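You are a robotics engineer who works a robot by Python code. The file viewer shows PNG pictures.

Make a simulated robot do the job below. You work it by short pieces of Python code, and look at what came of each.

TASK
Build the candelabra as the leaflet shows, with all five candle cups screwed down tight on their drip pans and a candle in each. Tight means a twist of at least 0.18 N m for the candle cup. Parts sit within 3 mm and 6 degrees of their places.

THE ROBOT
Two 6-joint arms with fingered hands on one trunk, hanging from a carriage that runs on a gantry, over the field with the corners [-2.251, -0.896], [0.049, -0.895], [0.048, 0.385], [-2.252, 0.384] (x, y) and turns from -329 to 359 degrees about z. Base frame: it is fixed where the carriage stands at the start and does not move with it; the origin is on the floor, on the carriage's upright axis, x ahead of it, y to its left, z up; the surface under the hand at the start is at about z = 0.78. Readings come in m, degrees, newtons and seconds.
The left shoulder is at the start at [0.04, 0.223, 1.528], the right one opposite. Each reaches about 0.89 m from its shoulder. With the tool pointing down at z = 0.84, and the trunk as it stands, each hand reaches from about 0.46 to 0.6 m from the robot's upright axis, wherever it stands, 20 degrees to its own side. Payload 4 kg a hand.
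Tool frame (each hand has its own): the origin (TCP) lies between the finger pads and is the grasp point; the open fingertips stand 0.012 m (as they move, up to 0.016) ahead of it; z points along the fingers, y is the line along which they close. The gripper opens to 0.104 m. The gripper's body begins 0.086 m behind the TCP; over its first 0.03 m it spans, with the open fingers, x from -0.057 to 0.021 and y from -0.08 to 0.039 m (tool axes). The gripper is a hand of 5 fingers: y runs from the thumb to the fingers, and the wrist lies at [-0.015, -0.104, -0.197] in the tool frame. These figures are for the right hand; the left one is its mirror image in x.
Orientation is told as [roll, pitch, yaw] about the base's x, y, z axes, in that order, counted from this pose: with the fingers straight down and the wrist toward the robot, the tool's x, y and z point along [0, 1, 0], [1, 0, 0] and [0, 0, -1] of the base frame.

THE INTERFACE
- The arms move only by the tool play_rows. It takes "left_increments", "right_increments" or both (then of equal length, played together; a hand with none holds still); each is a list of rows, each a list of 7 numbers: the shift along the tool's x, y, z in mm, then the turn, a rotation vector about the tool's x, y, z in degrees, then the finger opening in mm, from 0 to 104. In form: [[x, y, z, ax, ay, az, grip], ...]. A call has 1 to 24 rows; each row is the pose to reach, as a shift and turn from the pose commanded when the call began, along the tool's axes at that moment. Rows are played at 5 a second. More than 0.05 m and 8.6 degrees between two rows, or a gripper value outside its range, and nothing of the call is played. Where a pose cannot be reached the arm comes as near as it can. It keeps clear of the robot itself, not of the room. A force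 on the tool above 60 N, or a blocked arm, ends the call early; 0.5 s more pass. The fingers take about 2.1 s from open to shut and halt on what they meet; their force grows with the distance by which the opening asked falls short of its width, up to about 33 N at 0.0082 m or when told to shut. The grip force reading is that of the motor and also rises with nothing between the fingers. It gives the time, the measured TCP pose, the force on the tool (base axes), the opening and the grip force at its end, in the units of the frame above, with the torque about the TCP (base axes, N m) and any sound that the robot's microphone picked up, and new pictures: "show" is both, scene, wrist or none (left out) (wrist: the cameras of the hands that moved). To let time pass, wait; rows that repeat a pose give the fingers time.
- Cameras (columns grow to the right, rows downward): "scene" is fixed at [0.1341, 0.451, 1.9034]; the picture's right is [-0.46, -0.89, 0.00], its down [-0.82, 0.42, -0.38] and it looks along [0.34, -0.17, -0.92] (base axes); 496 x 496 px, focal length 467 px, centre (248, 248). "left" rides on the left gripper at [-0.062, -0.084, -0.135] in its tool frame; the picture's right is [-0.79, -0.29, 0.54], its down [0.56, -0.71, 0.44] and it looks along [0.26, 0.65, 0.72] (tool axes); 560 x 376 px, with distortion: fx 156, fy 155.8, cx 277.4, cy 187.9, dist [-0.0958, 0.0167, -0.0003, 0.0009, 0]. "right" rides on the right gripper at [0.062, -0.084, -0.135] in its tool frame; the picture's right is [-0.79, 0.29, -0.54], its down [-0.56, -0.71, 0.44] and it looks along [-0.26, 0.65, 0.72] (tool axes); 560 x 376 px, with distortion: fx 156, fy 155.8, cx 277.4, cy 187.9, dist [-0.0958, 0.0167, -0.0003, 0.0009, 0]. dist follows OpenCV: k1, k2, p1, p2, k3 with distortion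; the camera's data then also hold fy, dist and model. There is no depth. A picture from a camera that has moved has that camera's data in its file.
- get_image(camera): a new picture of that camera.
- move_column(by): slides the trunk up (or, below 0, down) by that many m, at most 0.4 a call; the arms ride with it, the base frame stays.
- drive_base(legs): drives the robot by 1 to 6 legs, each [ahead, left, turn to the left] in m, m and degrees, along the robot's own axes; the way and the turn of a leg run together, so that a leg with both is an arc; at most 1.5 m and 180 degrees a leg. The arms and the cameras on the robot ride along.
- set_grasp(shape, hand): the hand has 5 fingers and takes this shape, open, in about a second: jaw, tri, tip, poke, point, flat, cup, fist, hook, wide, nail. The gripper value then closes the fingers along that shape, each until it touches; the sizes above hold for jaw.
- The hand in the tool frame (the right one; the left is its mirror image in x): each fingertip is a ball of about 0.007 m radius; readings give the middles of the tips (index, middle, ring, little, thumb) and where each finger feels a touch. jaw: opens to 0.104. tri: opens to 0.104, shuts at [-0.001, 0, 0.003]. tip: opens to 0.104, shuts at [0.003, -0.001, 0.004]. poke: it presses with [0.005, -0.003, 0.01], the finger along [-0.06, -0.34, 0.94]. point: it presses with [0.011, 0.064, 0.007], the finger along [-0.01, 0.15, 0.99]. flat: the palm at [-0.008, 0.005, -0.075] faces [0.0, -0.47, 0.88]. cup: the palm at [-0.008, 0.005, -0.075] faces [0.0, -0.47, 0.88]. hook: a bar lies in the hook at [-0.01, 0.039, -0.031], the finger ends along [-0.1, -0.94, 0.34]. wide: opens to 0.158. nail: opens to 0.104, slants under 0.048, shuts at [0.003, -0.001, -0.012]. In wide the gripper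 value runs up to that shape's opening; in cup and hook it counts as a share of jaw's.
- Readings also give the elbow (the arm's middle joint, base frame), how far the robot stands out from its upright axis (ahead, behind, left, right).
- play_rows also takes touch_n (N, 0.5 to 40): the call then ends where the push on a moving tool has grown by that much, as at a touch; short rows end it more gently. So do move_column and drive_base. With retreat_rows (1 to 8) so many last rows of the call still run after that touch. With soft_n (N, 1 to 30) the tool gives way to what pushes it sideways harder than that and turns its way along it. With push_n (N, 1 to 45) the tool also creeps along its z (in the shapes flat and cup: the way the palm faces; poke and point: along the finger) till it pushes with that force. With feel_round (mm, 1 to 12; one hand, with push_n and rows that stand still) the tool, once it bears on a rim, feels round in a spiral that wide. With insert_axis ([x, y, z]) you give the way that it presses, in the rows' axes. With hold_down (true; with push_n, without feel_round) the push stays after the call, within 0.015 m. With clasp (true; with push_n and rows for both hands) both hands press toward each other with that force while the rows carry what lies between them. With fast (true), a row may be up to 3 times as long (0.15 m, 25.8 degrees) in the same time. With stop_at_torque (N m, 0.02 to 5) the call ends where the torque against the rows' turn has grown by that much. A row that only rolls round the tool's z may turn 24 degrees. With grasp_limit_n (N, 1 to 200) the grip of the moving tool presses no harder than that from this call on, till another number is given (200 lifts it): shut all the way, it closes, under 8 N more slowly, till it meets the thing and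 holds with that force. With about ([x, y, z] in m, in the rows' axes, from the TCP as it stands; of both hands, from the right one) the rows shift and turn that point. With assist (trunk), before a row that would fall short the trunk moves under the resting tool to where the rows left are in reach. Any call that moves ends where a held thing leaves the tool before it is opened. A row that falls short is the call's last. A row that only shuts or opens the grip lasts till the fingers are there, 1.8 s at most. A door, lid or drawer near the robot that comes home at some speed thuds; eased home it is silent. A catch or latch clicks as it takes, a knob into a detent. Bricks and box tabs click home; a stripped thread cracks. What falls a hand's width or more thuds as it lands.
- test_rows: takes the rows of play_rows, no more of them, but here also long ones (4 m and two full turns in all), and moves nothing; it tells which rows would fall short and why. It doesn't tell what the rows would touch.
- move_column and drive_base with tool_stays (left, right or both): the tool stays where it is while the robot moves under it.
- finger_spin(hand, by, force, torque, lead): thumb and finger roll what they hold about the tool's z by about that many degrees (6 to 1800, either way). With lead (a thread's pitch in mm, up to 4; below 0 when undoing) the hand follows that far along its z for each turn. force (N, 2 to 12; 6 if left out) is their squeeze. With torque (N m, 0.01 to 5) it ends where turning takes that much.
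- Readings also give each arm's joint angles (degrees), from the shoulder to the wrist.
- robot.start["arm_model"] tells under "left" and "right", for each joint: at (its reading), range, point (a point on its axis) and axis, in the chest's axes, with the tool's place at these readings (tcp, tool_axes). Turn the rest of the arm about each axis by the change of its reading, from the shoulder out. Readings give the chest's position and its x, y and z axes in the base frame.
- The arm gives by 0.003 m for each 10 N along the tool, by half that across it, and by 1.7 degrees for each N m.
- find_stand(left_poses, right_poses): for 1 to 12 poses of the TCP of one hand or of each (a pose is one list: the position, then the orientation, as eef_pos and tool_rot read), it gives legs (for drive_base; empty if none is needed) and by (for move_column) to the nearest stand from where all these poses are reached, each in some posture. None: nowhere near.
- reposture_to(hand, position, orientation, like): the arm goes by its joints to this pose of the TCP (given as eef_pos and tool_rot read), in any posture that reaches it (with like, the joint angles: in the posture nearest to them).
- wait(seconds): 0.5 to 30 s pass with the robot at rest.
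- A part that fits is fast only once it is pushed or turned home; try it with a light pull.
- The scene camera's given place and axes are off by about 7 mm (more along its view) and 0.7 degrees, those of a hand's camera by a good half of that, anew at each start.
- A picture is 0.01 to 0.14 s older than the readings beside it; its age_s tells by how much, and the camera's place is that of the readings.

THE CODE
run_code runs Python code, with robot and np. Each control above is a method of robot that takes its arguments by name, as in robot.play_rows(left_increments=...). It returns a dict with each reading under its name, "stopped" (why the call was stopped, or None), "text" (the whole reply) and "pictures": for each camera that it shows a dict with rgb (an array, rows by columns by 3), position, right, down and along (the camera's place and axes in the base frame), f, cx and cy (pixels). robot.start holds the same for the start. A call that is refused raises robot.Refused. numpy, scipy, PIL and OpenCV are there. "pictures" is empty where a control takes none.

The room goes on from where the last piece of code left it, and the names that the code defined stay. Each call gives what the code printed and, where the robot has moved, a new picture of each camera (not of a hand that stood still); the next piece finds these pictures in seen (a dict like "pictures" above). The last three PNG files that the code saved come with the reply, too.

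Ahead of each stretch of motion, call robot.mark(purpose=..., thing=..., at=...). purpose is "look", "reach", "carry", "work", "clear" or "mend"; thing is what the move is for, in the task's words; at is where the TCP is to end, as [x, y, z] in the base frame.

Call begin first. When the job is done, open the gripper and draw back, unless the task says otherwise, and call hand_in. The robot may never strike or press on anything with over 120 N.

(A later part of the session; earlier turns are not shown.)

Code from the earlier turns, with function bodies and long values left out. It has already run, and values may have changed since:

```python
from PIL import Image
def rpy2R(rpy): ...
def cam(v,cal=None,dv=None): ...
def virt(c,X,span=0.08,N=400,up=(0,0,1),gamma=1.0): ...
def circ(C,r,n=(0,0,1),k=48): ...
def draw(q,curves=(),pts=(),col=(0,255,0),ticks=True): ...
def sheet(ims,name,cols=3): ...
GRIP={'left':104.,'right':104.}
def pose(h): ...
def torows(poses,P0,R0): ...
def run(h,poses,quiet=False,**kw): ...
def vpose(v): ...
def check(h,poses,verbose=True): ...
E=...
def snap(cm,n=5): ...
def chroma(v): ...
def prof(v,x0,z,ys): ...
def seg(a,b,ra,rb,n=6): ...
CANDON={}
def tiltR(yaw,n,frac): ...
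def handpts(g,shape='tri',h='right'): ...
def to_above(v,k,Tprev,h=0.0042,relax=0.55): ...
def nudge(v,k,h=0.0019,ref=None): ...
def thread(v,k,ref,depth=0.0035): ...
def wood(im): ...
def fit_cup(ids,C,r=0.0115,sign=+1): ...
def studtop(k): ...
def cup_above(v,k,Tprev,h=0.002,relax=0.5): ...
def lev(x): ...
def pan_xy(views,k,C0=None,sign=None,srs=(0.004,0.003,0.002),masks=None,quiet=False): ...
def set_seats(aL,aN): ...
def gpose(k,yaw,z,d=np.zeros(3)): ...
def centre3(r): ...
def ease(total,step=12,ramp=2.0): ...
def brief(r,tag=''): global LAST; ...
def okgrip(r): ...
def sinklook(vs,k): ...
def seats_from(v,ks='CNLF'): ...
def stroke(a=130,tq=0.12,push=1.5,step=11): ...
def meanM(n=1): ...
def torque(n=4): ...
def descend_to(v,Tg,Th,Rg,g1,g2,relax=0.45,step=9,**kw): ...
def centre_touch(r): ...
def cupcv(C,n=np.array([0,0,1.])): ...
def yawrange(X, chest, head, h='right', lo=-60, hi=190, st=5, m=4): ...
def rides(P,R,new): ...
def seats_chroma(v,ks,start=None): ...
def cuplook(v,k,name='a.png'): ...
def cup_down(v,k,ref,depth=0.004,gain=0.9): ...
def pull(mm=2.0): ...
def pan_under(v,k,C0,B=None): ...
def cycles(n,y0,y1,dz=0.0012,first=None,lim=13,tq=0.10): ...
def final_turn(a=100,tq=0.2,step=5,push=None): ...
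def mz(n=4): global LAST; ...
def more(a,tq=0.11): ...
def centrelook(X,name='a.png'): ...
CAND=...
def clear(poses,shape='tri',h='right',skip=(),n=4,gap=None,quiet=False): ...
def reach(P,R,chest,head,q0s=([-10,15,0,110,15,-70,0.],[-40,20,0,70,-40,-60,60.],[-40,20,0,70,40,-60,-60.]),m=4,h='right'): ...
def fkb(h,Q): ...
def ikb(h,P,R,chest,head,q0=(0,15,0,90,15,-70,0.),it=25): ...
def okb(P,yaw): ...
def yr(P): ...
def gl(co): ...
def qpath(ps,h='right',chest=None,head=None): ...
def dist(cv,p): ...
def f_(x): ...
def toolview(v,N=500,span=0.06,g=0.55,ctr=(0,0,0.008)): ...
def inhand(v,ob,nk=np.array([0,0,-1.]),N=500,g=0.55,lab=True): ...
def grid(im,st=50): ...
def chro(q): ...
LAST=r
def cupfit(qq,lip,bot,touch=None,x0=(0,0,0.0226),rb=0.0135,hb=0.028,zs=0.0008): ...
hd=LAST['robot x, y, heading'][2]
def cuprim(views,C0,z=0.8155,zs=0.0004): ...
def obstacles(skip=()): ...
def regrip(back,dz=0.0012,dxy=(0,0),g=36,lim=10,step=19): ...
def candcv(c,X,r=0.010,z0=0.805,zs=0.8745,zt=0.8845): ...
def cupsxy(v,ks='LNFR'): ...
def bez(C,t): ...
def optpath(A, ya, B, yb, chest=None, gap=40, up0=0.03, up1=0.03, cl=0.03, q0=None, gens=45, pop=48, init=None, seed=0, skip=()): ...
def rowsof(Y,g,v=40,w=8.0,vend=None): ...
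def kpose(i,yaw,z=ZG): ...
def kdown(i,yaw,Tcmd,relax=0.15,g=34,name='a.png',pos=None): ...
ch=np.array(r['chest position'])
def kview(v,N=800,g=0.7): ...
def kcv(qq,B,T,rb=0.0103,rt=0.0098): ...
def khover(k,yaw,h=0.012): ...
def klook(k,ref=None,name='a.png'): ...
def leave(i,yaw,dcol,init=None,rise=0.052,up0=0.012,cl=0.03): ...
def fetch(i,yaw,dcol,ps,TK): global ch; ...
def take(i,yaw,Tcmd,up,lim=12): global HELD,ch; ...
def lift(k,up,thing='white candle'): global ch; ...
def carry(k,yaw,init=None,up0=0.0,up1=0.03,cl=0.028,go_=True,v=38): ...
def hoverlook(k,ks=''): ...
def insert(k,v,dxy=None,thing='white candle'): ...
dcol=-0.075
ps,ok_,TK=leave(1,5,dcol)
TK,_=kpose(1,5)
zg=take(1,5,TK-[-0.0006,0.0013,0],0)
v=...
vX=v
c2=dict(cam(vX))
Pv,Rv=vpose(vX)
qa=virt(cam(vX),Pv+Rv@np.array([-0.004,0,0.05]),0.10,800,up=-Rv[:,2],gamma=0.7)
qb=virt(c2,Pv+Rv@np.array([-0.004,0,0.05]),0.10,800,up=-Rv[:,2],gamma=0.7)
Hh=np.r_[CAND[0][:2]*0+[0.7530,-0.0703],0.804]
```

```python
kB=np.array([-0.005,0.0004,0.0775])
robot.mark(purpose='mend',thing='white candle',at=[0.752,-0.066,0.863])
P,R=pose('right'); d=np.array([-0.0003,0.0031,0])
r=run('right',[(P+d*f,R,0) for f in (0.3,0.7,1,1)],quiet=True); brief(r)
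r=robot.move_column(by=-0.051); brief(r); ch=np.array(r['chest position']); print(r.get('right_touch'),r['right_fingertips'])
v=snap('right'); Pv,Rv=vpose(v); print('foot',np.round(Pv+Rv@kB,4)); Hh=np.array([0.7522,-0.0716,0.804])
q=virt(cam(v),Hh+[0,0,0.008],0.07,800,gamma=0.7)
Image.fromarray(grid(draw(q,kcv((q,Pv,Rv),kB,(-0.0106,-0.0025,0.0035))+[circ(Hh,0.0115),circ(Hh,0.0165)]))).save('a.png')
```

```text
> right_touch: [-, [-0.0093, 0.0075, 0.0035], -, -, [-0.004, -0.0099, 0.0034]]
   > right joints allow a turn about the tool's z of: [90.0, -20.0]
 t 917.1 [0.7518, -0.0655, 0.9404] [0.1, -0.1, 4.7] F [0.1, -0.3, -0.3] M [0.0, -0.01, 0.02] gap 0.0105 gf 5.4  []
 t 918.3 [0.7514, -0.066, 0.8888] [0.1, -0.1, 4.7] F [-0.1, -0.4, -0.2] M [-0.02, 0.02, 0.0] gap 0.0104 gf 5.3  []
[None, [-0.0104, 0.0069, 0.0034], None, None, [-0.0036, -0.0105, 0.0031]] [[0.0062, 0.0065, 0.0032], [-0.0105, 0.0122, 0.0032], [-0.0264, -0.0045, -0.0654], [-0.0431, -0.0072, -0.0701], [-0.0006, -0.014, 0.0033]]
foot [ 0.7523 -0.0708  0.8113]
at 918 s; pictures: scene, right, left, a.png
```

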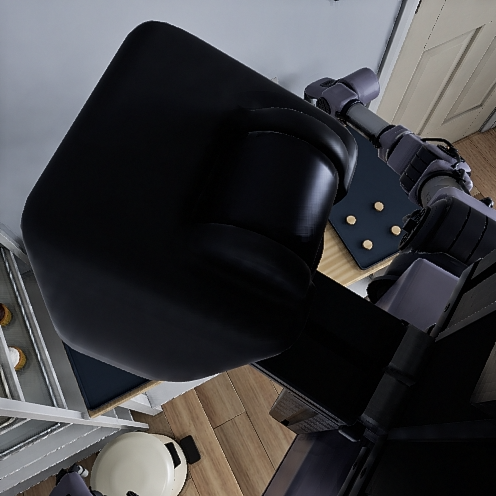

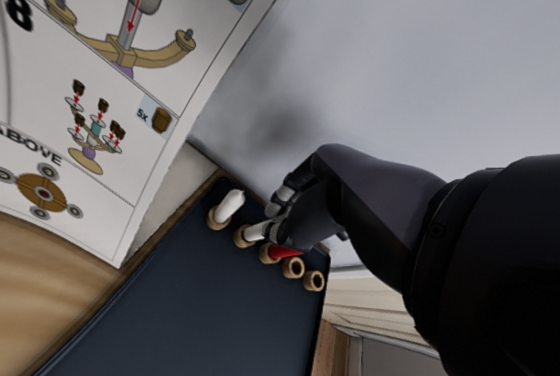

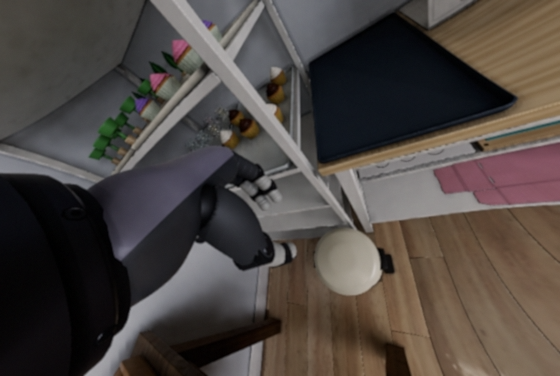

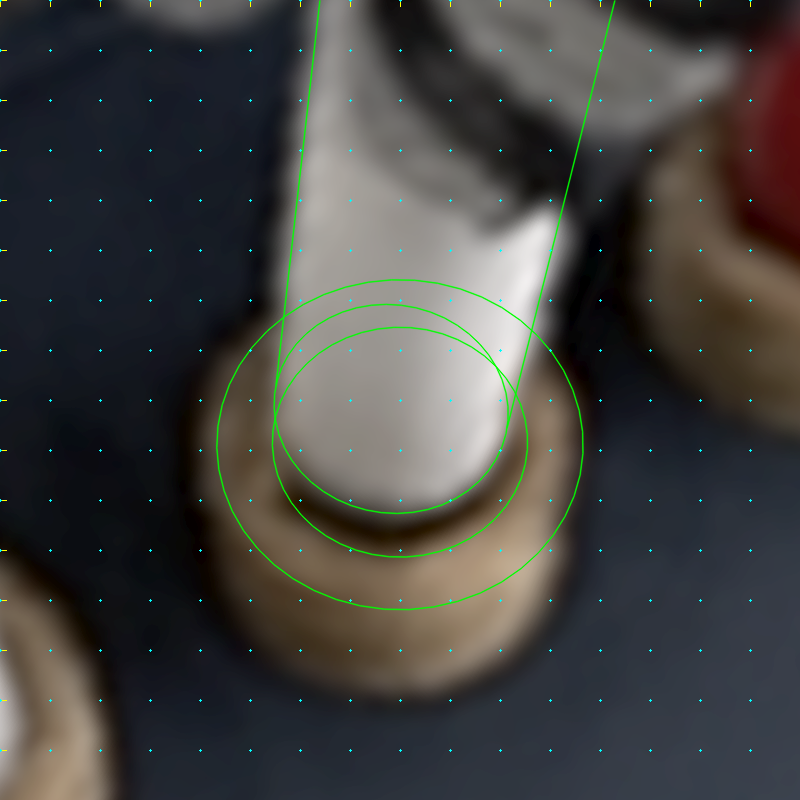

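```python
r=robot.move_column(by=-0.0262,touch_n=2); brief(r); ch=np.array(r['chest position']); print(r.get('right_touch'),r['right_fingertips'])
v=snap('right'); Pv,Rv=vpose(v); print('foot',np.round(Pv+Rv@kB,4)); Hh=np.array([0.7527,-0.0708,0.804])
q=virt(cam(v),Hh+[0,0,0.03],0.10,800,gamma=0.7)
Image.fromarray(draw(q,kcv((q,Pv,Rv),kB,(-0.0106,-0.0025,0.0035))[1:]+[circ(Hh,0.0115),circ(Hh,0.0165)])).save('a.png')
```

```text
t 920.9 [0.7535, -0.0655, 0.8646] [0.1, -0.1, 4.7] F [0.6, 0.0, 0.7] M [0.0, 0.01, -0.01] gap 0.0105 gf 5.5 the force on the tool changed by as much as was asked; the commanded pose is now the measu []
[None, [-0.0097, 0.007, 0.0039], None, None, [-0.0042, -0.0101, 0.0033]] [[0.0062, 0.0065, 0.0032], [-0.0105, 0.0122, 0.0032], [-0.0264, -0.0045, -0.0654], [-0.0431, -0.0072, -0.0701], [-0.0006, -0.014, 0.0033]]
foot [ 0.7544 -0.0703  0.7871]
at 921 s; pictures: scene, right, left, a.png
```

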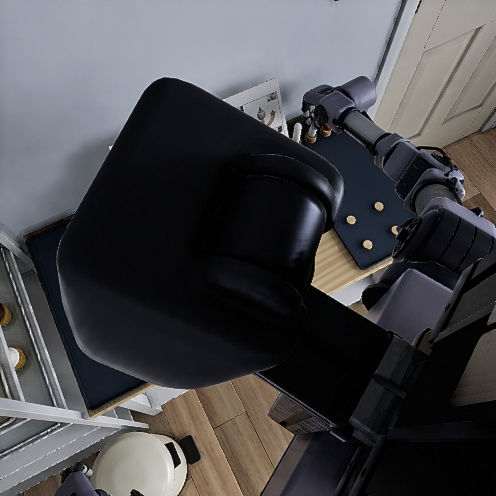

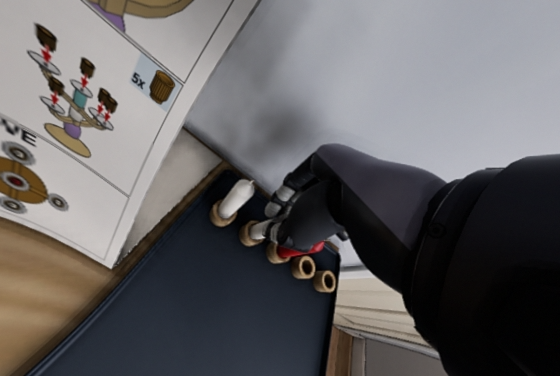

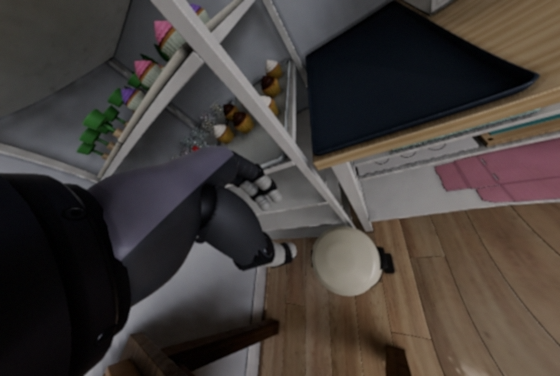

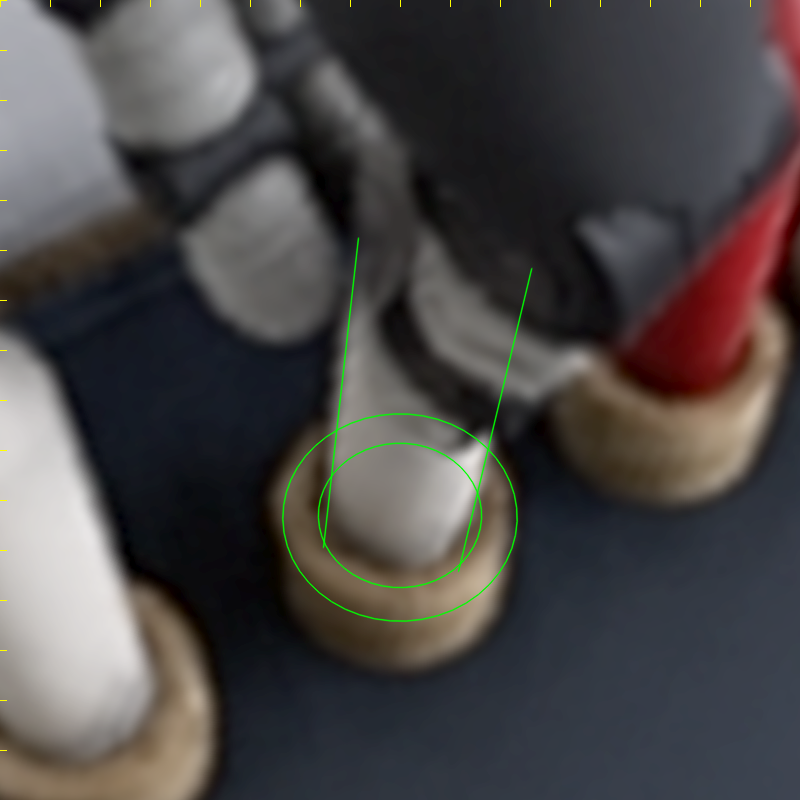

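```python
CAND[1]=np.array([0.754,-0.0703,0.8845]); HELD=[]; OK_=np.array([0.0004,-0.0003,0])
P,R=pose('right'); T=np.r_[CAND[1][:2],0.8622]-R@OK_; T=P+(T-P)*[1,0.88,1]
robot.mark(purpose='mend',thing='white candle',at=[round(float(x),4) for x in T])
r=run('right',[(P,R,22),(P,R,32),(P+(T-P)*0.4,R,34),(P+(T-P)*0.8,R,34),(T,R,34),(T,R,34),(T,R,34)],quiet=True,grasp_limit_n=10); brief(r)
v=snap('right'); Pv,Rv=vpose(v); print('candle in tool',np.round(Rv.T@(CAND[1]-Pv)*1e3,1))
q=virt(cam(v),CAND[1]-[0,0,0.04],0.11,800,gamma=0.7); Image.fromarray(draw(q,candcv(q,CAND[1],r=0.0098,z0=0.804,zs=0.873,zt=0.8845))).save('a.png')
```

```text
> left_mean force: [-0.01, 0.2, -0.51]
   > right_mean force: [0.82, -0.47, -0.28]
   > right joints allow a turn about the tool's z of: [90.0, -10.0]
 t 923.6 [0.7539, -0.0696, 0.8617] [0.2, -0.1, 4.7] F [0.82, -0.47, -0.28] M [0.01, 0.0, 0.02] gap 0.0346 gf 0.1  []
candle in tool [ -0.6   0.1 -22.8]
at 924 s; pictures: scene, right, a.png
```

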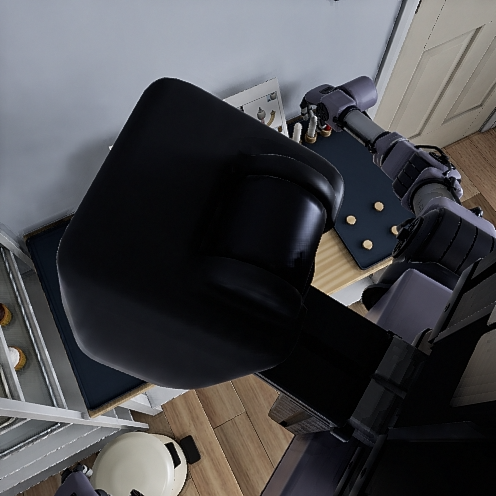

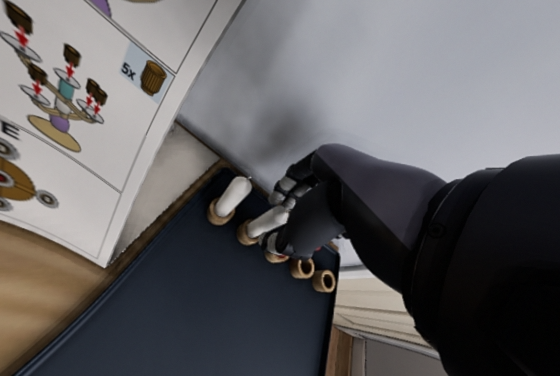

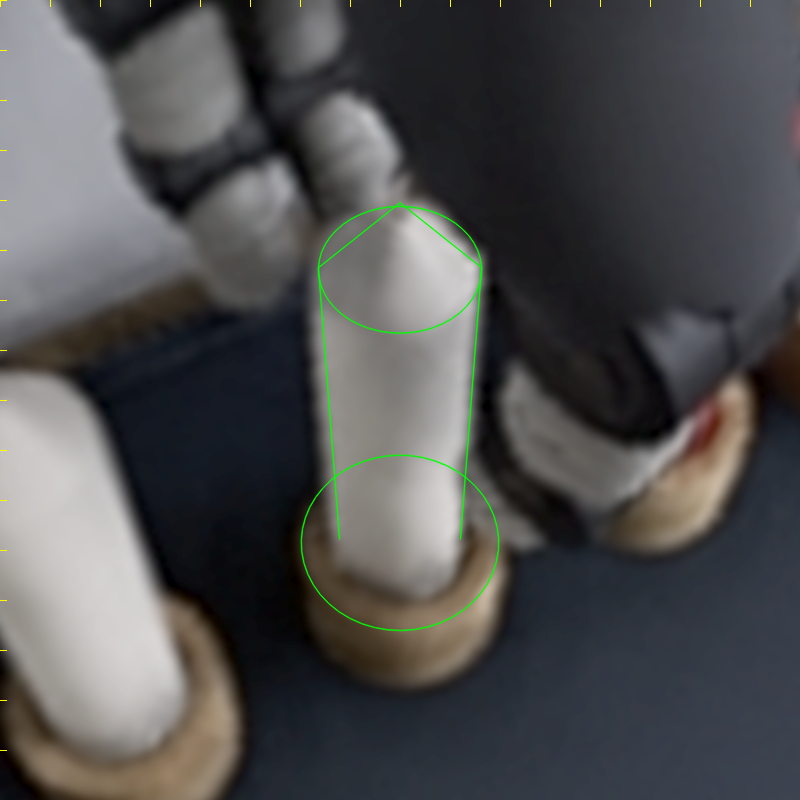

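```python
def closek(d=(0,0,0),lim=7.5):
    r=robot.play_rows(right_increments=[[*d,0,0,0,24],[*d,0,0,0,0],[*d,0,0,0,0]],grasp_limit_n=lim,show='none'); GRIP['right']=0
    if r['right_grasp_force']<0.8*lim: r=robot.wait(seconds=0.5)
    brief(r); t=r.get('right_touch'); c=centre3(r); print(t,c,r['right_fingertips'])
    return bool(t and all(t[j] for j in (0,1,4)) and -0.003<c[0][0]<0.002)
okc=closek((-0.6,0.5,0)); print(okc)
```

```text
t 926.2 [0.7547, -0.0703, 0.8605] [0.2, -0.1, 4.7] F [-0.07, -0.04, 0.62] M [0.02, -0.06, 0.03] gap 0.0102 gf 7.0  []
[[0.0038, 0.0095, 0.0057], [-0.0068, 0.0066, 0.0042], None, None, [-0.0005, -0.0103, 0.0031]] (array([ 0.00050025, -0.00030177]), np.float64(0.01529855032869473)) [[0.0071, 0.0135, 0.0045], [-0.0097, 0.0111, 0.0038], [-0.0273, -0.0062, -0.0639], [-0.0416, -0.0092, -0.068], [0.0006, -0.0156, 0.0027]]
True
at 926 s; pictures: scene, right
```

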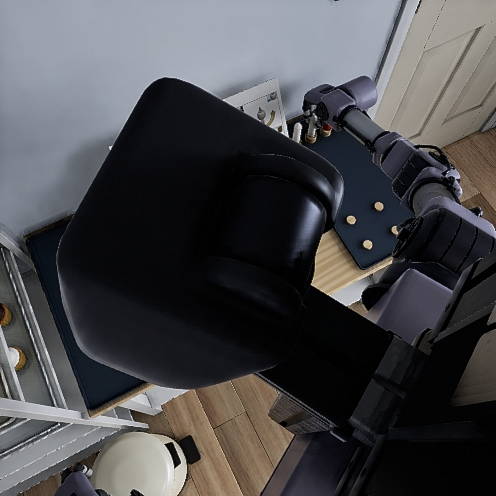

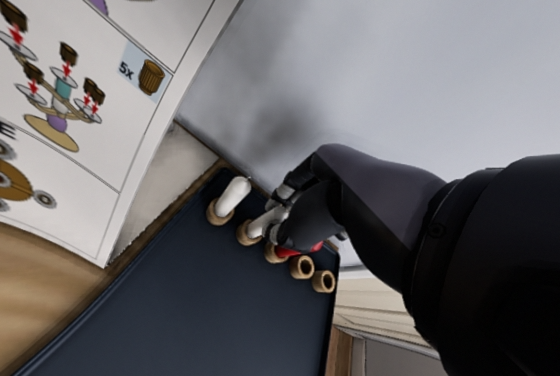

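```python
del CAND[1]; HELD=seg([0,0,-0.015],[0,0,0.068],0.0105,0.0115,8); kB=np.array([0.0003,-0.0003,0.0755])
v=lift('N',1.479-ch[2]); print(LAST['right_fingertips'])
```

```text
t 927.8 [0.7551, -0.0712, 0.9381] [0.2, -0.1, 4.7] F [0.1, 0.0, -0.6] M [0.01, 0.03, 0.0] gap 0.0099 gf 8.0  []
[0.0439 0.3448 1.4772] [[0.0033, 0.009, 0.0043], [-0.0065, 0.0072, 0.0038], None, None, [-0.0002, -0.0096, 0.0032]] (array([-0.00031808, -0.00057637]), np.float64(0.014978585827726135))
[[0.0075, 0.0122, 0.0044], [-0.0097, 0.0111, 0.0038], [-0.0265, -0.0031, -0.0659], [-0.043, -0.0064, -0.0702], [-0.0016, -0.0155, 0.0026]]
at 928 s; pictures: scene, right, left, a.png
```

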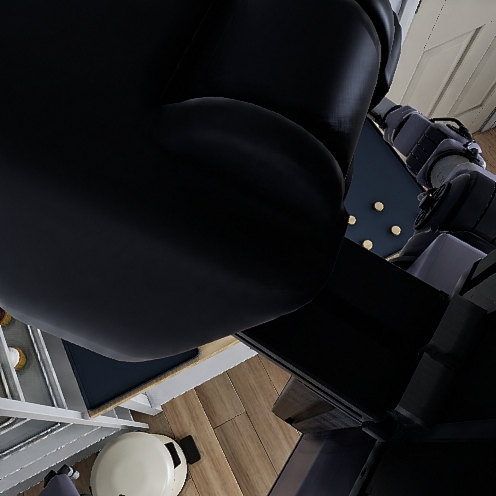

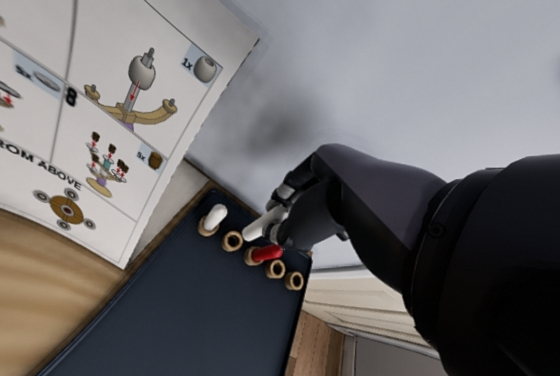

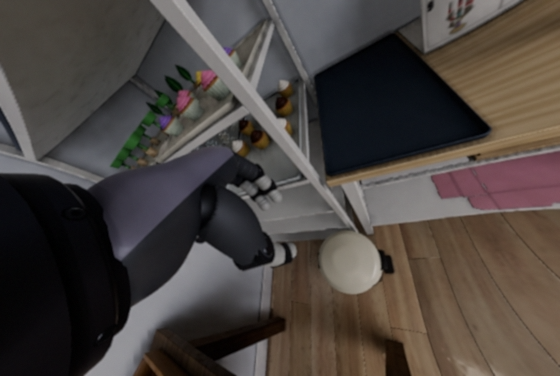

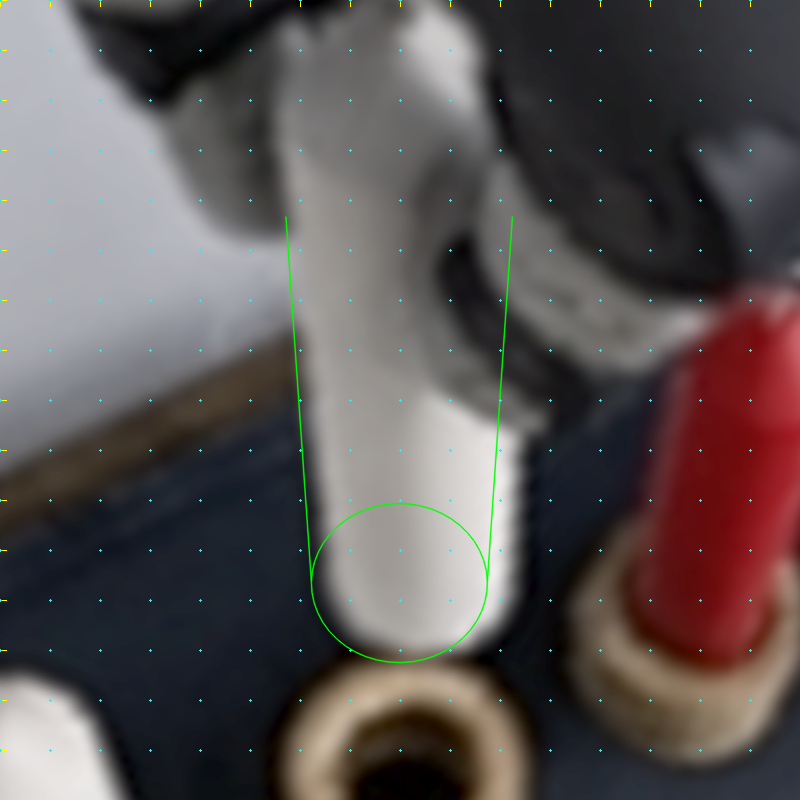

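```python
kB=np.array([-0.0024,-0.0005,0.0755])
ys=np.arange(60,160,10); RR=np.array([rpy2R([0,0,y]) for y in ys])
for z in (1.03,1.062,1.085):
    Q,ok=ikb('right',np.tile(np.r_[E['N'][:2],z],(len(ys),1)),RR,ch,hd,q0=(-22,37,0,127,70,-89,-76)); print(z,[(int(y),int(q[1]),int(q[3]),bool(o)) for y,q,o in zip(ys,Q,ok)])
init=[(0.66,-0.03,0.96,5),(0.60,0.12,1.02,30),(0.50,0.19,1.06,85),(0.42,0.215,1.07,122)]
ps,ok_=carry('N',128,init=init,up1=0.02); qpath(ps)
```

```text
1.03 [(60, 30, 142, False), (70, 39, 141, False), (80, 46, 140, False), (90, 50, 139, True), (100, 52, 137, True), (110, 50, 135, True), (120, 47, 133, True), (130, 42, 132, True), (140, 37, 130, True), (150, 31, 128, False)]
1.062 [(60, 39, 144, False), (70, 51, 144, False), (80, 62, 144, False), (90, 71, 142, False), (100, 71, 141, False), (110, 65, 140, False), (120, 58, 138, True), (130, 51, 136, True), (140, 45, 134, True), (150, 38, 133, True)]
1.085 [(60, 53, 144, False), (70, 63, 144, False), (80, 79, 144, False), (90, 73, 144, False), (100, 76, 144, False), (110, 83, 143, False), (120, 71, 141, False), (130, 60, 139, True), (140, 51, 137, True), (150, 43, 135, True)]
cost 1.33
check n=18 margin 7 maxdq 7 min|q6| 36 q2 48..64 rack 0.59 err 0.0000 [-25.  54.   0. 137.  80. -79. -64.]
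clear: ['k0 22 @2 [0, 0, 68]', 'panC 24 @14 [0, 0, 68]', 'leaflet 26 @4 [0, 0, 68]', 'k2 27 @0 [0, 0, 68]']
clear: ['cupN 2 @17 [0, 0, 68]']
[ 0.75  -0.072  0.941] [0. 0. 7.] [  5.  48.   0.  56.  55. -36.  -6.] 0.0000
[ 0.738 -0.065  0.947] [ 0.  0. 13.] [  0.  51.   0.  62.  61. -36. -11.] 0.0000
[ 0.721 -0.048  0.955] [ 0.  0. 21.] [ -5.  54.   0.  69.  67. -36. -16.] 0.0000
[ 0.705 -0.026  0.964] [ 0.  0. 29.] [-10.  56.   0.  75.  72. -36. -21.] 0.0000
[ 0.689 -0.001  0.972] [ 0.  0. 36.] [-14.  59.   0.  81.  77. -37. -25.] 0.0000
[0.672 0.024 0.979] [ 0.  0. 44.] [-17.  61.   0.  86.  80. -37. -30.] 0.0000
[0.655 0.05  0.987] [ 0.  0. 52.] [-19.  62.   0.  91.  83. -39. -35.] 0.0000
[0.637 0.074 0.995] [ 0.  0. 60.] [-20.  63.   0.  95.  85. -41. -39.] 0.0000
[0.619 0.098 1.003] [ 0.  0. 68.] [-20.  64.   0.  99.  87. -44. -44.] 0.0000
[0.599 0.12  1.011] [ 0.  0. 75.] [-21.  64.   0. 103.  88. -47. -48.] 0.0000
[0.578 0.141 1.019] [ 0.  0. 83.] [-21.  64.   0. 107.  88. -51. -51.] 0.0000
[0.554 0.16  1.027] [ 0.  0. 91.] [-21.  64.   0. 112.  89. -55. -54.] 0.0000
[0.528 0.176 1.036] [ 0.  0. 99.] [-21.  64.   0. 116.  88. -58. -57.] 0.0000
[0.497 0.191 1.045] [  0.   0. 106.] [-22.  64.   0. 121.  88. -62. -59.] 0.0000
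[0.463 0.204 1.054] [  0.   0. 114.] [-24.  63.   0. 127.  87. -65. -61.] 0.0000
[0.429 0.215 1.062] [  0.   0. 121.] [-25.  62.   0. 133.  85. -69. -62.] 0.0000
[0.401 0.223 1.065] [  0.   0. 126.] [-25.  57.   0. 137.  82. -75. -63.] 0.0000
[0.393 0.225 1.062] [  0.   0. 128.] [-25.  54.   0. 137.  80. -79. -64.] 0.0000
at 928 s; pictures: none, as the robot has not moved
```

```python
tr_=robot.test_rows(right_increments=torows(ps,*pose('right'))); print(tr_['text'][:300])
if ok_ and 'short' not in tr_['text'].split('\n')[0].lower().replace('no row falls short','').replace('none falls short',''):
    r=run('right',ps+[ps[-1]]*2,quiet=True); brief(r); print(centre3(r),r.get('right_touch')); v=hoverlook('N'); vH=v
```

```text
every row is in reach
right fingertips at the last pose, as now bent (base frame): [[0.379, 0.232, 1.059], [0.394, 0.241, 1.059], [0.416, 0.24, 1.129], [0.431, 0.247, 1.133], [0.403, 0.214, 1.06]]
   > left_mean force: [0.42, 0.41, 0.04]
   > right_mean force: [-0.29, 0.07, -0.11]
   > right_touch: [[0.0032, 0.0087, 0.0041], [-0.0074, 0.0067, 0.0035], -, -, [0.0008, -0.0103, 0.0029]]
   > right joints allow a turn about the tool's z of: [40.0, -20.0]
 t 931.9 [0.3905, 0.2279, 1.0635] [-0.4, 0.0, 128.0] F [-0.29, 0.07, -0.11] M [0.0, 0.0, 0.0] gap 0.011 gf 7.5  []
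(array([ 0.00019925, -0.00041507]), np.float64(0.015185255578390061)) [[0.0032, 0.0087, 0.0041], [-0.0074, 0.0067, 0.0035], None, None, [0.0008, -0.0103, 0.0029]]
refined 7 [ 0.9  0.6 -0.9] [-0.09 -0.01  0.09] rms 0.16
foot [0.394  0.2298 0.9871] cup [0.3949 0.2262 0.9366]
C [0.3956 0.2262 0.9441] tilt 0.0 to az -55 r 0.0280 [33] med 0.28
at 932 s; pictures: scene, right, a.png
```

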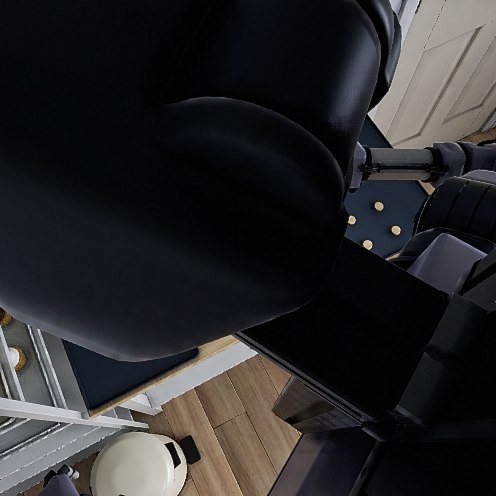

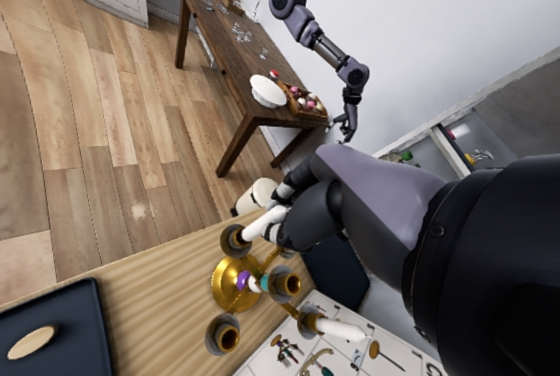

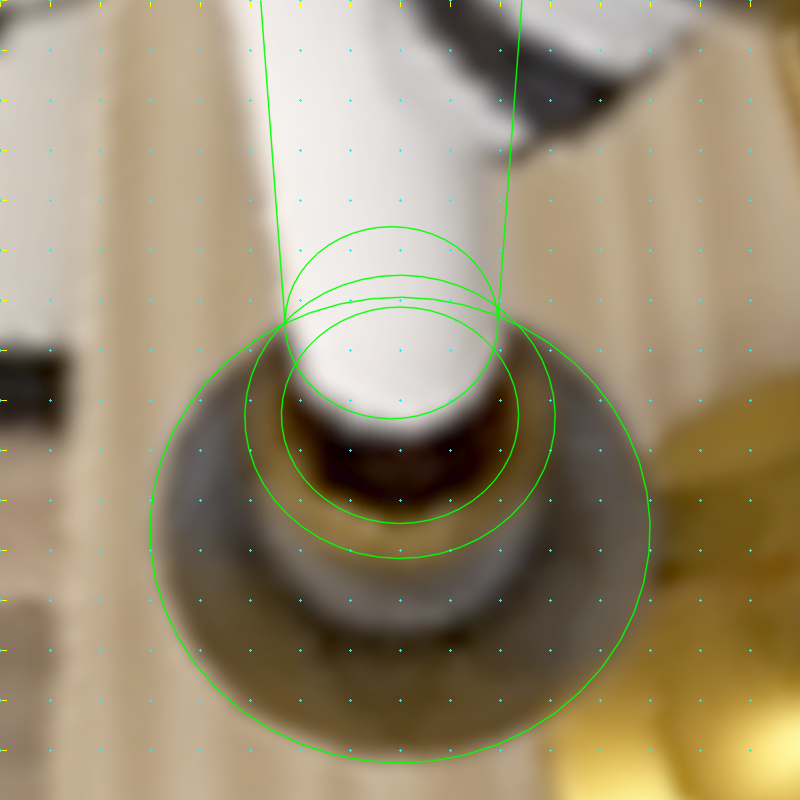

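```python
E['N'][:2]=[0.3954,0.2264]; kB=kB+np.array([0.0007,-0.0013,0])
P,R=pose('right'); T=P+[0.0006,-0.001,-0.009]
r=run('right',[(P+(T-P)*f,R,0) for f in (0.35,0.75,1,1,1)],quiet=True,touch_n=3); brief(r); v=hoverlook('N'); vH=v
```

```text
> left_mean force: [0.01, 0.23, 0.1]
   > right_mean force: [0.68, 0.48, -0.58]
   > right_touch: [[0.0039, 0.0088, 0.0038], [-0.0075, 0.0066, 0.004], -, -, [-0.0004, -0.0095, 0.0025]]
   > right joints allow a turn about the tool's z of: [50.0, -20.0]
 t 933.0 [0.3937, 0.2255, 1.0541] [-0.3, 0.0, 127.9] F [0.68, 0.48, -0.58] M [-0.01, 0.0, -0.02] gap 0.011 gf 7.6  []
refined 7 [ 0.   0.9 -1.2] [-0.08  0.04  0.13] rms 0.13
foot [0.3965 0.2262 0.9774] cup [0.3954 0.2264 0.9366]
C [0.3961 0.2264 0.9441] tilt 0.0 to az -170 r 0.0280 [30] med 0.22
at 933 s; pictures: scene, right, a.png
```

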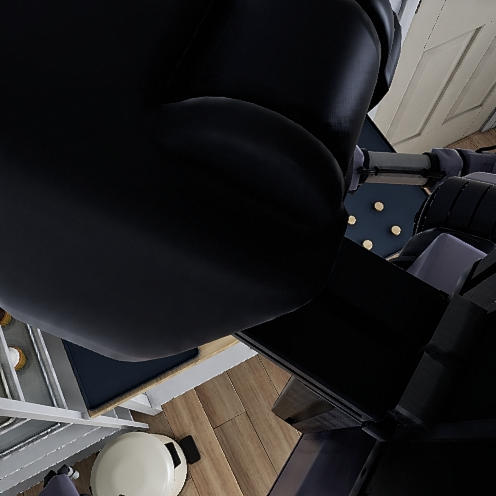

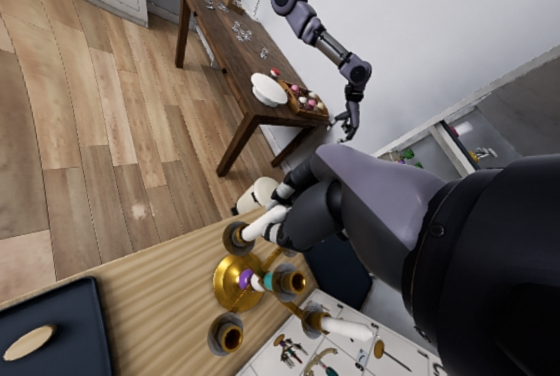

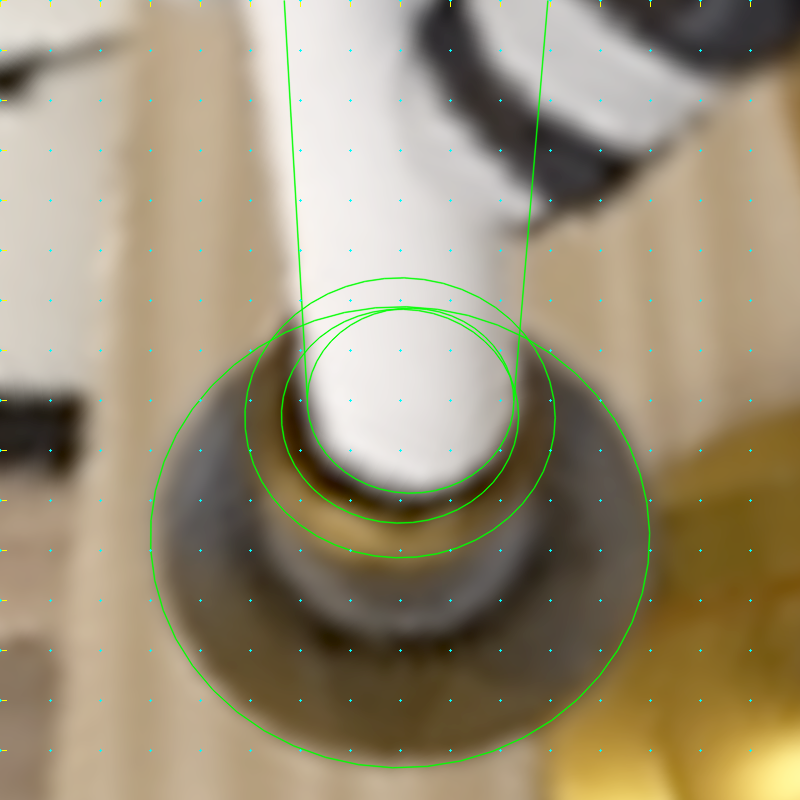

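```python
v=insert('N',vH,dxy=(-0.0005,0.0003))
```

```text
> right_touch: [[0.0034, 0.0093, 0.0044], [-0.0073, 0.0075, 0.0045], -, -, [-0.0006, -0.0091, 0.0028]]
   > right joints allow a turn about the tool's z of: [50.0, -20.0]
   > stopped in row 6 (right hand): the force on the tool changed by as much as was asked; the commanded pose now lies on the row's line, as far along as the tool got
 t 934.7 [0.3932, 0.227, 1.0488] [-0.4, 0.1, 127.9] F [0.6, -1.0, 1.3] M [0.01, -0.03, 0.01] gap 0.012 gf 7.6 stopped in row 6 (right hand): the force on the tool changed by as much as was asked; the  []
refined 6 [-0.   0.  -1.4] [-0.06  0.06  0.03] rms 0.12
foot [0.3961 0.2268 0.9719] depth in cup 1.5
at 935 s; pictures: scene, right, a.png
```

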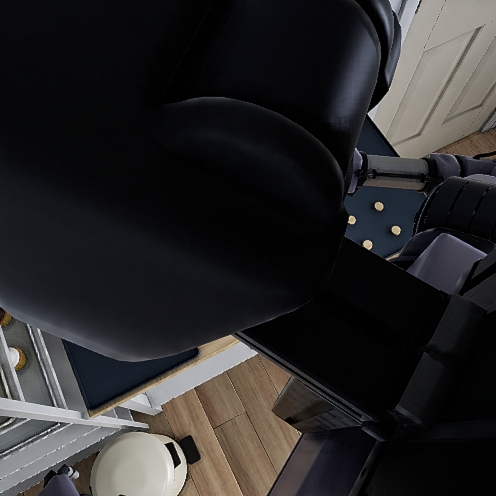

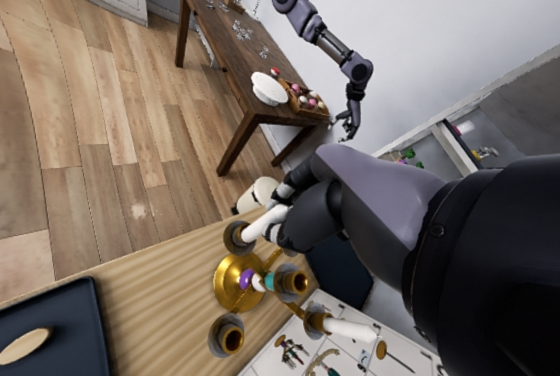

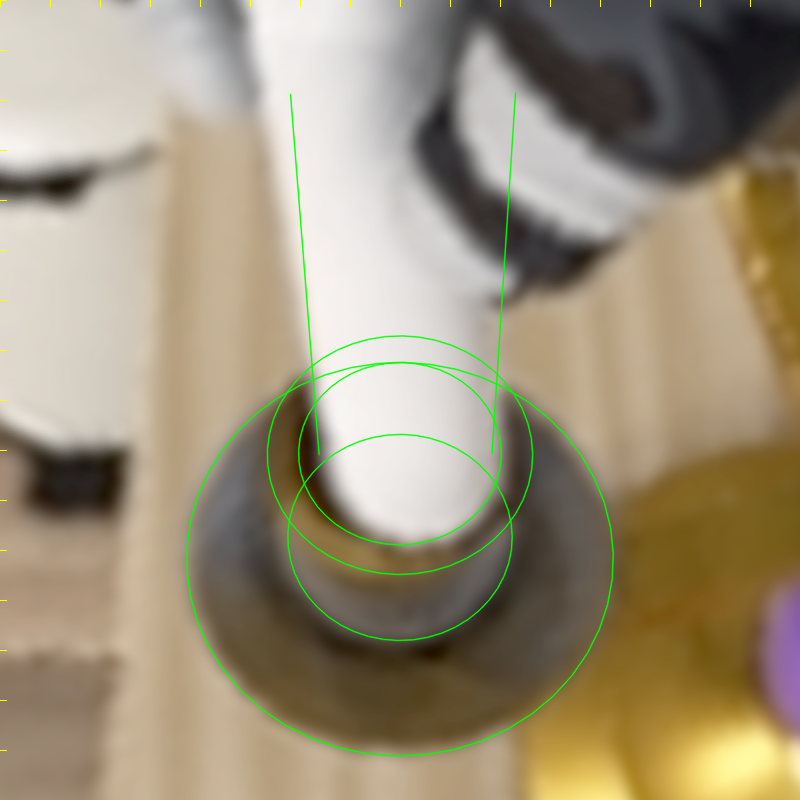

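```python
robot.mark(purpose='mend',thing='white candle',at=[0.392,0.228,1.05])
P,R=pose('right'); T=P+[-0.0016,0.0015,0.0022]
r=run('right',[(P+[0,0,0.0015],R,0),(P+(T-P)*[0.6,0.6,1],R,0),(T,R,0),(T,R,0),(T,R,0)],quiet=True); brief(r); v=hoverlook('N'); vH=v
```

```text
> left_mean force: [-0.14, -0.17, 0.22]
   > right_mean force: [0.16, -0.31, -0.12]
   > right_touch: [[0.004, 0.0088, 0.0048], [-0.0074, 0.0081, 0.0035], -, -, [-0.0005, -0.008, 0.0022]]
   > right joints allow a turn about the tool's z of: [50.0, -20.0]
 t 935.7 [0.3912, 0.226, 1.0513] [-0.4, 0.0, 127.9] F [0.16, -0.31, -0.12] M [-0.04, -0.05, 0.0] gap 0.0119 gf 7.0  []
refined 7 [ 0.1  1.3 -1.7] [-0.06  0.05  0.14] rms 0.14
foot [0.3941 0.2272 0.9741] cup [0.3954 0.2264 0.9366]
C [0.3955 0.2259 0.9441] tilt 0.0 to az -85 r 0.0280 [31] med 0.33
at 936 s; pictures: scene, a.png
```

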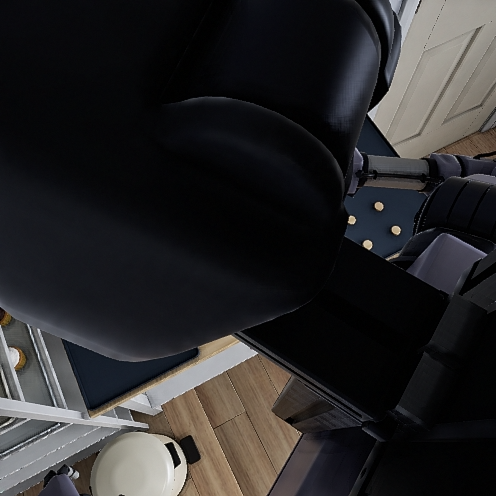

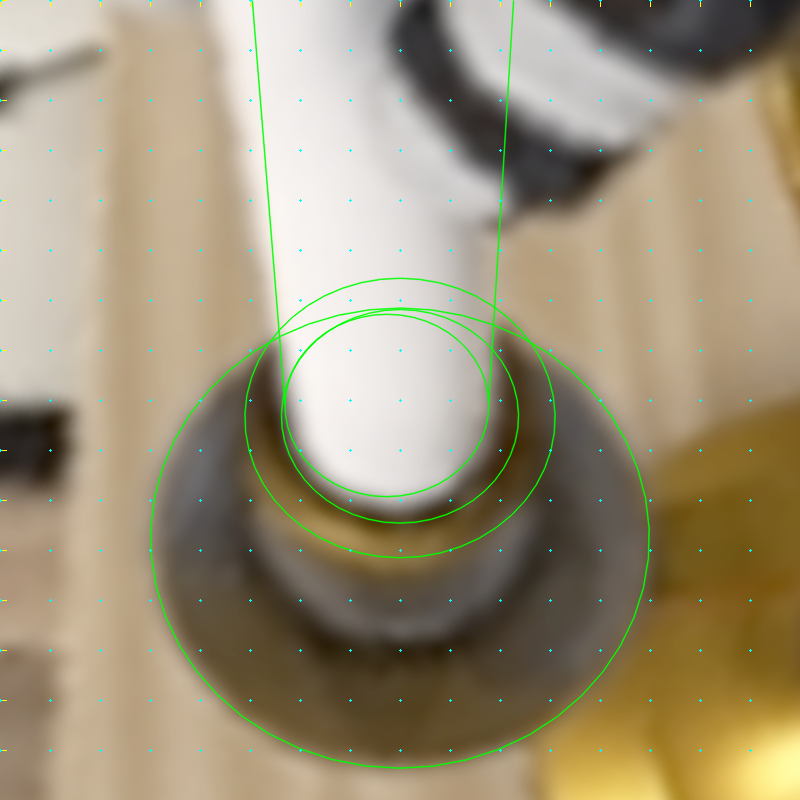

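```python
robot.mark(purpose='carry',thing='white candle',at=[0.392,0.226,1.029])
P,R=pose('right'); T=P+[0.0003,0.0002,0]
zs=[-0.001,-0.0025,-0.004,-0.006,-0.0085,-0.0115,-0.0145,-0.017,-0.019,-0.0207,-0.022,-0.0232,-0.0244,-0.0255,-0.0265,-0.0275]
ps=[(T+[0,0,z],R,0) for z in zs]; ps+=[ps[-1]]
r=run('right',ps,touch_n=5,quiet=True); brief(r); v=klook('N')
```

```text
> right_touch: [[0.0041, 0.0087, 0.0036], [-0.0074, 0.0077, 0.0037], -, -, [-0.0013, -0.0102, 0.0026]]
   > right joints allow a turn about the tool's z of: [110.0, -20.0]
   > stopped in row 15 (right hand): the force on the tool changed by as much as was asked; the commanded pose now lies on the row's line, as far along as the tool got
 t 939.3 [0.3914, 0.2276, 1.0271] [-0.4, 0.0, 127.9] F [0.3, -0.7, 1.9] M [-0.03, -0.02, 0.0] gap 0.012 gf 7.0 stopped in row 15 (right hand): the force on the tool changed by as much as was asked; the []
refined 3 [-0.2  0.  -0.5] [-0.02  0.03  0.02] rms 0.10
foot [0.394  0.2276 0.9511] depth in cup 22.3
at 939 s; pictures: scene, right, a.png
```

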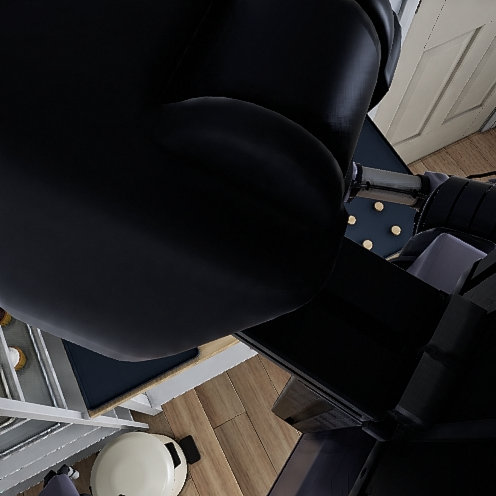

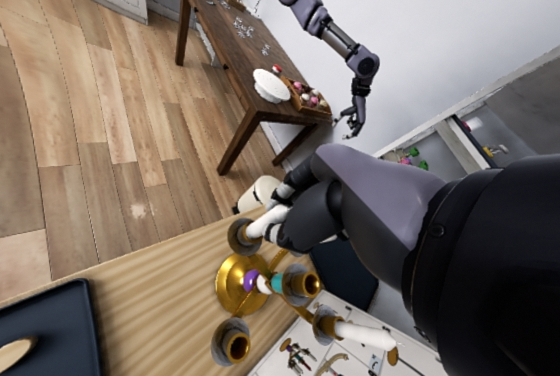

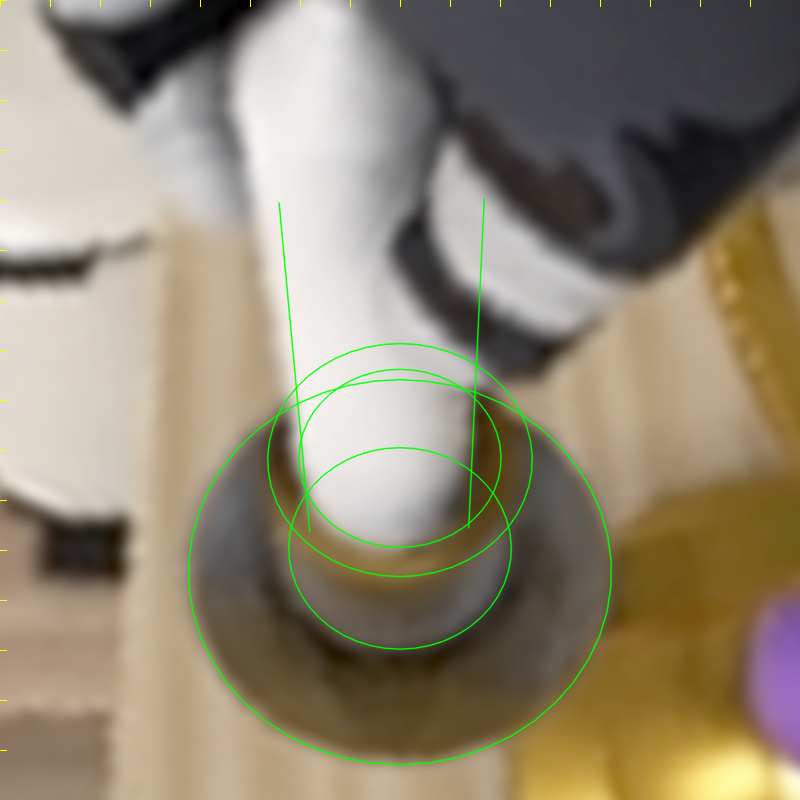

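```python
HELD=[]; CANDON['N']=0.1255; CAND[0]=np.array([0.7538,-0.0212,0.8845])
def leave(i,yaw,dcol,init=None,rise=0.052,up0=0.012,cl=0.03,shift=(0,0)):
    P0,R=pose('right'); P=P0+np.r_[shift,0]; T,Rg=kpose(i,yaw); HP=T+[0,0,0.046-dcol]
    pre=[((P0+P)/2,R,20),(P+[0,0,0.001],R,31),(P+[0,0,0.008],R,36),(P+[0,0,0.024],R,38),(P+[0,0,rise-0.008],R,38)]
    Y=optpath(P+[0,0,rise-0.004],LAST['right_tool_rot'][2],HP,yaw,gap=38,up0=up0,up1=0.0,cl=cl,init=init)
    ps=rowsof(Y,38,v=44); ok=check('right',pre+ps); c=clear(ps); return pre+ps,ok,T
dcol=-0.058
ps,ok_,TK=leave(0,0,dcol,init=[(0.44,0.20,1.07,120),(0.53,0.16,1.04,85),(0.62,0.06,1.0,40),(0.70,-0.04,0.97,5)],shift=(0.003,-0.001),up0=0.008); qpath(ps[4:])
print(robot.test_rows(right_increments=torows(ps[:24],*pose('right')))['text'][:200])
```

```text
cost 1.34
check n=23 margin 6 maxdq 8 min|q6| 33 q2 43..65 rack 0.58 err 0.0000 [  1.  46.   0.  69.  35. -42.  21.]
clear: ['candleN 15 @0 [0, -26, 3]', 'leaflet 28 @17 [11, 32, -57]', 'cupC 34 @4 [9, 26, 4]', 'wall 34 @17 [11, 38, -35]']
[0.394 0.227 1.071] [ -0.   0. 128.] [-25.  57.   0. 138.  82. -76. -63.] 0.0000
[0.402 0.233 1.077] [  0.   0. 126.] [-23.  56.   0. 138.  82. -77. -60.] 0.0000
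[0.421 0.24  1.075] [  0.   0. 120.] [-21.  53.   0. 136.  80. -77. -56.] 0.0000
[0.445 0.238 1.067] [  0.   0. 112.] [-21.  54.   0. 133.  78. -72. -52.] 0.0000
[0.469 0.226 1.056] [  0.   0. 104.] [-23.  58.   0. 129.  78. -64. -48.] 0.0000
[0.492 0.21  1.044] [ 0.  0. 96.] [-25.  61.   0. 126.  78. -56. -45.] 0.0000
[0.516 0.191 1.032] [ 0.  0. 88.] [-27.  63.   0. 122.  77. -49. -41.] 0.0000
[0.539 0.171 1.021] [ 0.  0. 80.] [-28.  64.   0. 118.  77. -44. -37.] 0.0000
[0.562 0.151 1.012] [ 0.  0. 72.] [-28.  65.   0. 114.  75. -40. -32.] 0.0000
[0.584 0.13  1.004] [ 0.  0. 64.] [-28.  64.   0. 110.  73. -37. -26.] 0.0000
[0.606 0.109 0.998] [ 0.  0. 56.] [-27.  63.   0. 106.  69. -35. -20.] 0.0000
[0.627 0.087 0.993] [ 0.  0. 48.] [-26.  62.   0. 102.  66. -34. -13.] 0.0000
[0.646 0.065 0.989] [ 0.  0. 40.] [-24.  61.   0.  98.  61. -33.  -6.] 0.0000
[0.665 0.041 0.987] [ 0.  0. 32.] [-22.  60.   0.  94.  57. -33.   1.] 0.0000
[0.683 0.017 0.986] [ 0.  0. 24.] [-20.  58.   0.  90.  53. -33.   8.] 0.0000
[ 0.702 -0.005  0.983] [ 0.  0. 16.] [-16.  56.   0.  85.  48. -35.  14.] 0.0000
[ 0.723 -0.02   0.978] [0. 0. 8.] [ -9.  52.   0.  79.  43. -38.  18.] 0.0000
[ 0.745 -0.023  0.97 ] [0. 0. 2.] [ -2.  48.   0.  72.  37. -41.  20.] 0.0000
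[ 0.754 -0.022  0.966] [0. 0. 0.] [  1.  46.   0.  69.  35. -42.  21.] 0.0000
every row is in reach
right fingertips at the last pose, as now bent (base frame): [[0.767, -0.015, 0.962], [0.765, -0.032, 0.962], [0.75, -0.049, 1.032], [0.747, -0.065, 1.036], [0.739, -0.022, 0.963
at 939 s; pictures: scene
```

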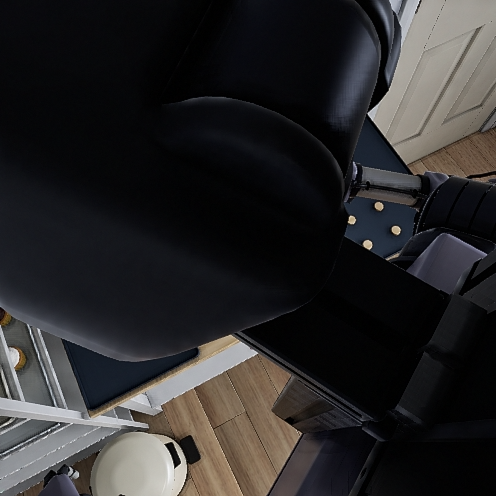

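```python
if ok_: v=fetch(0,0,dcol,ps,TK)
```

```text
> right joints allow a turn about the tool's z of: [100.0, -50.0]
 t 944.3 [0.7517, -0.0224, 0.9655] [-0.5, 0.3, -0.1] F [0.6, -0.6, 0.0] M [-0.02, -0.03, 0.0] gap 0.0383 gf 0.0  []
 t 945.5 [0.7533, -0.0219, 0.9085] [-0.6, 0.2, 0.0] F [-0.5, 0.2, 0.5] M [0.0, 0.03, 0.02] gap 0.0383 gf 0.0  []
[0.0433 0.3449 1.4191]
at 946 s; pictures: scene, right, left, a.png
```

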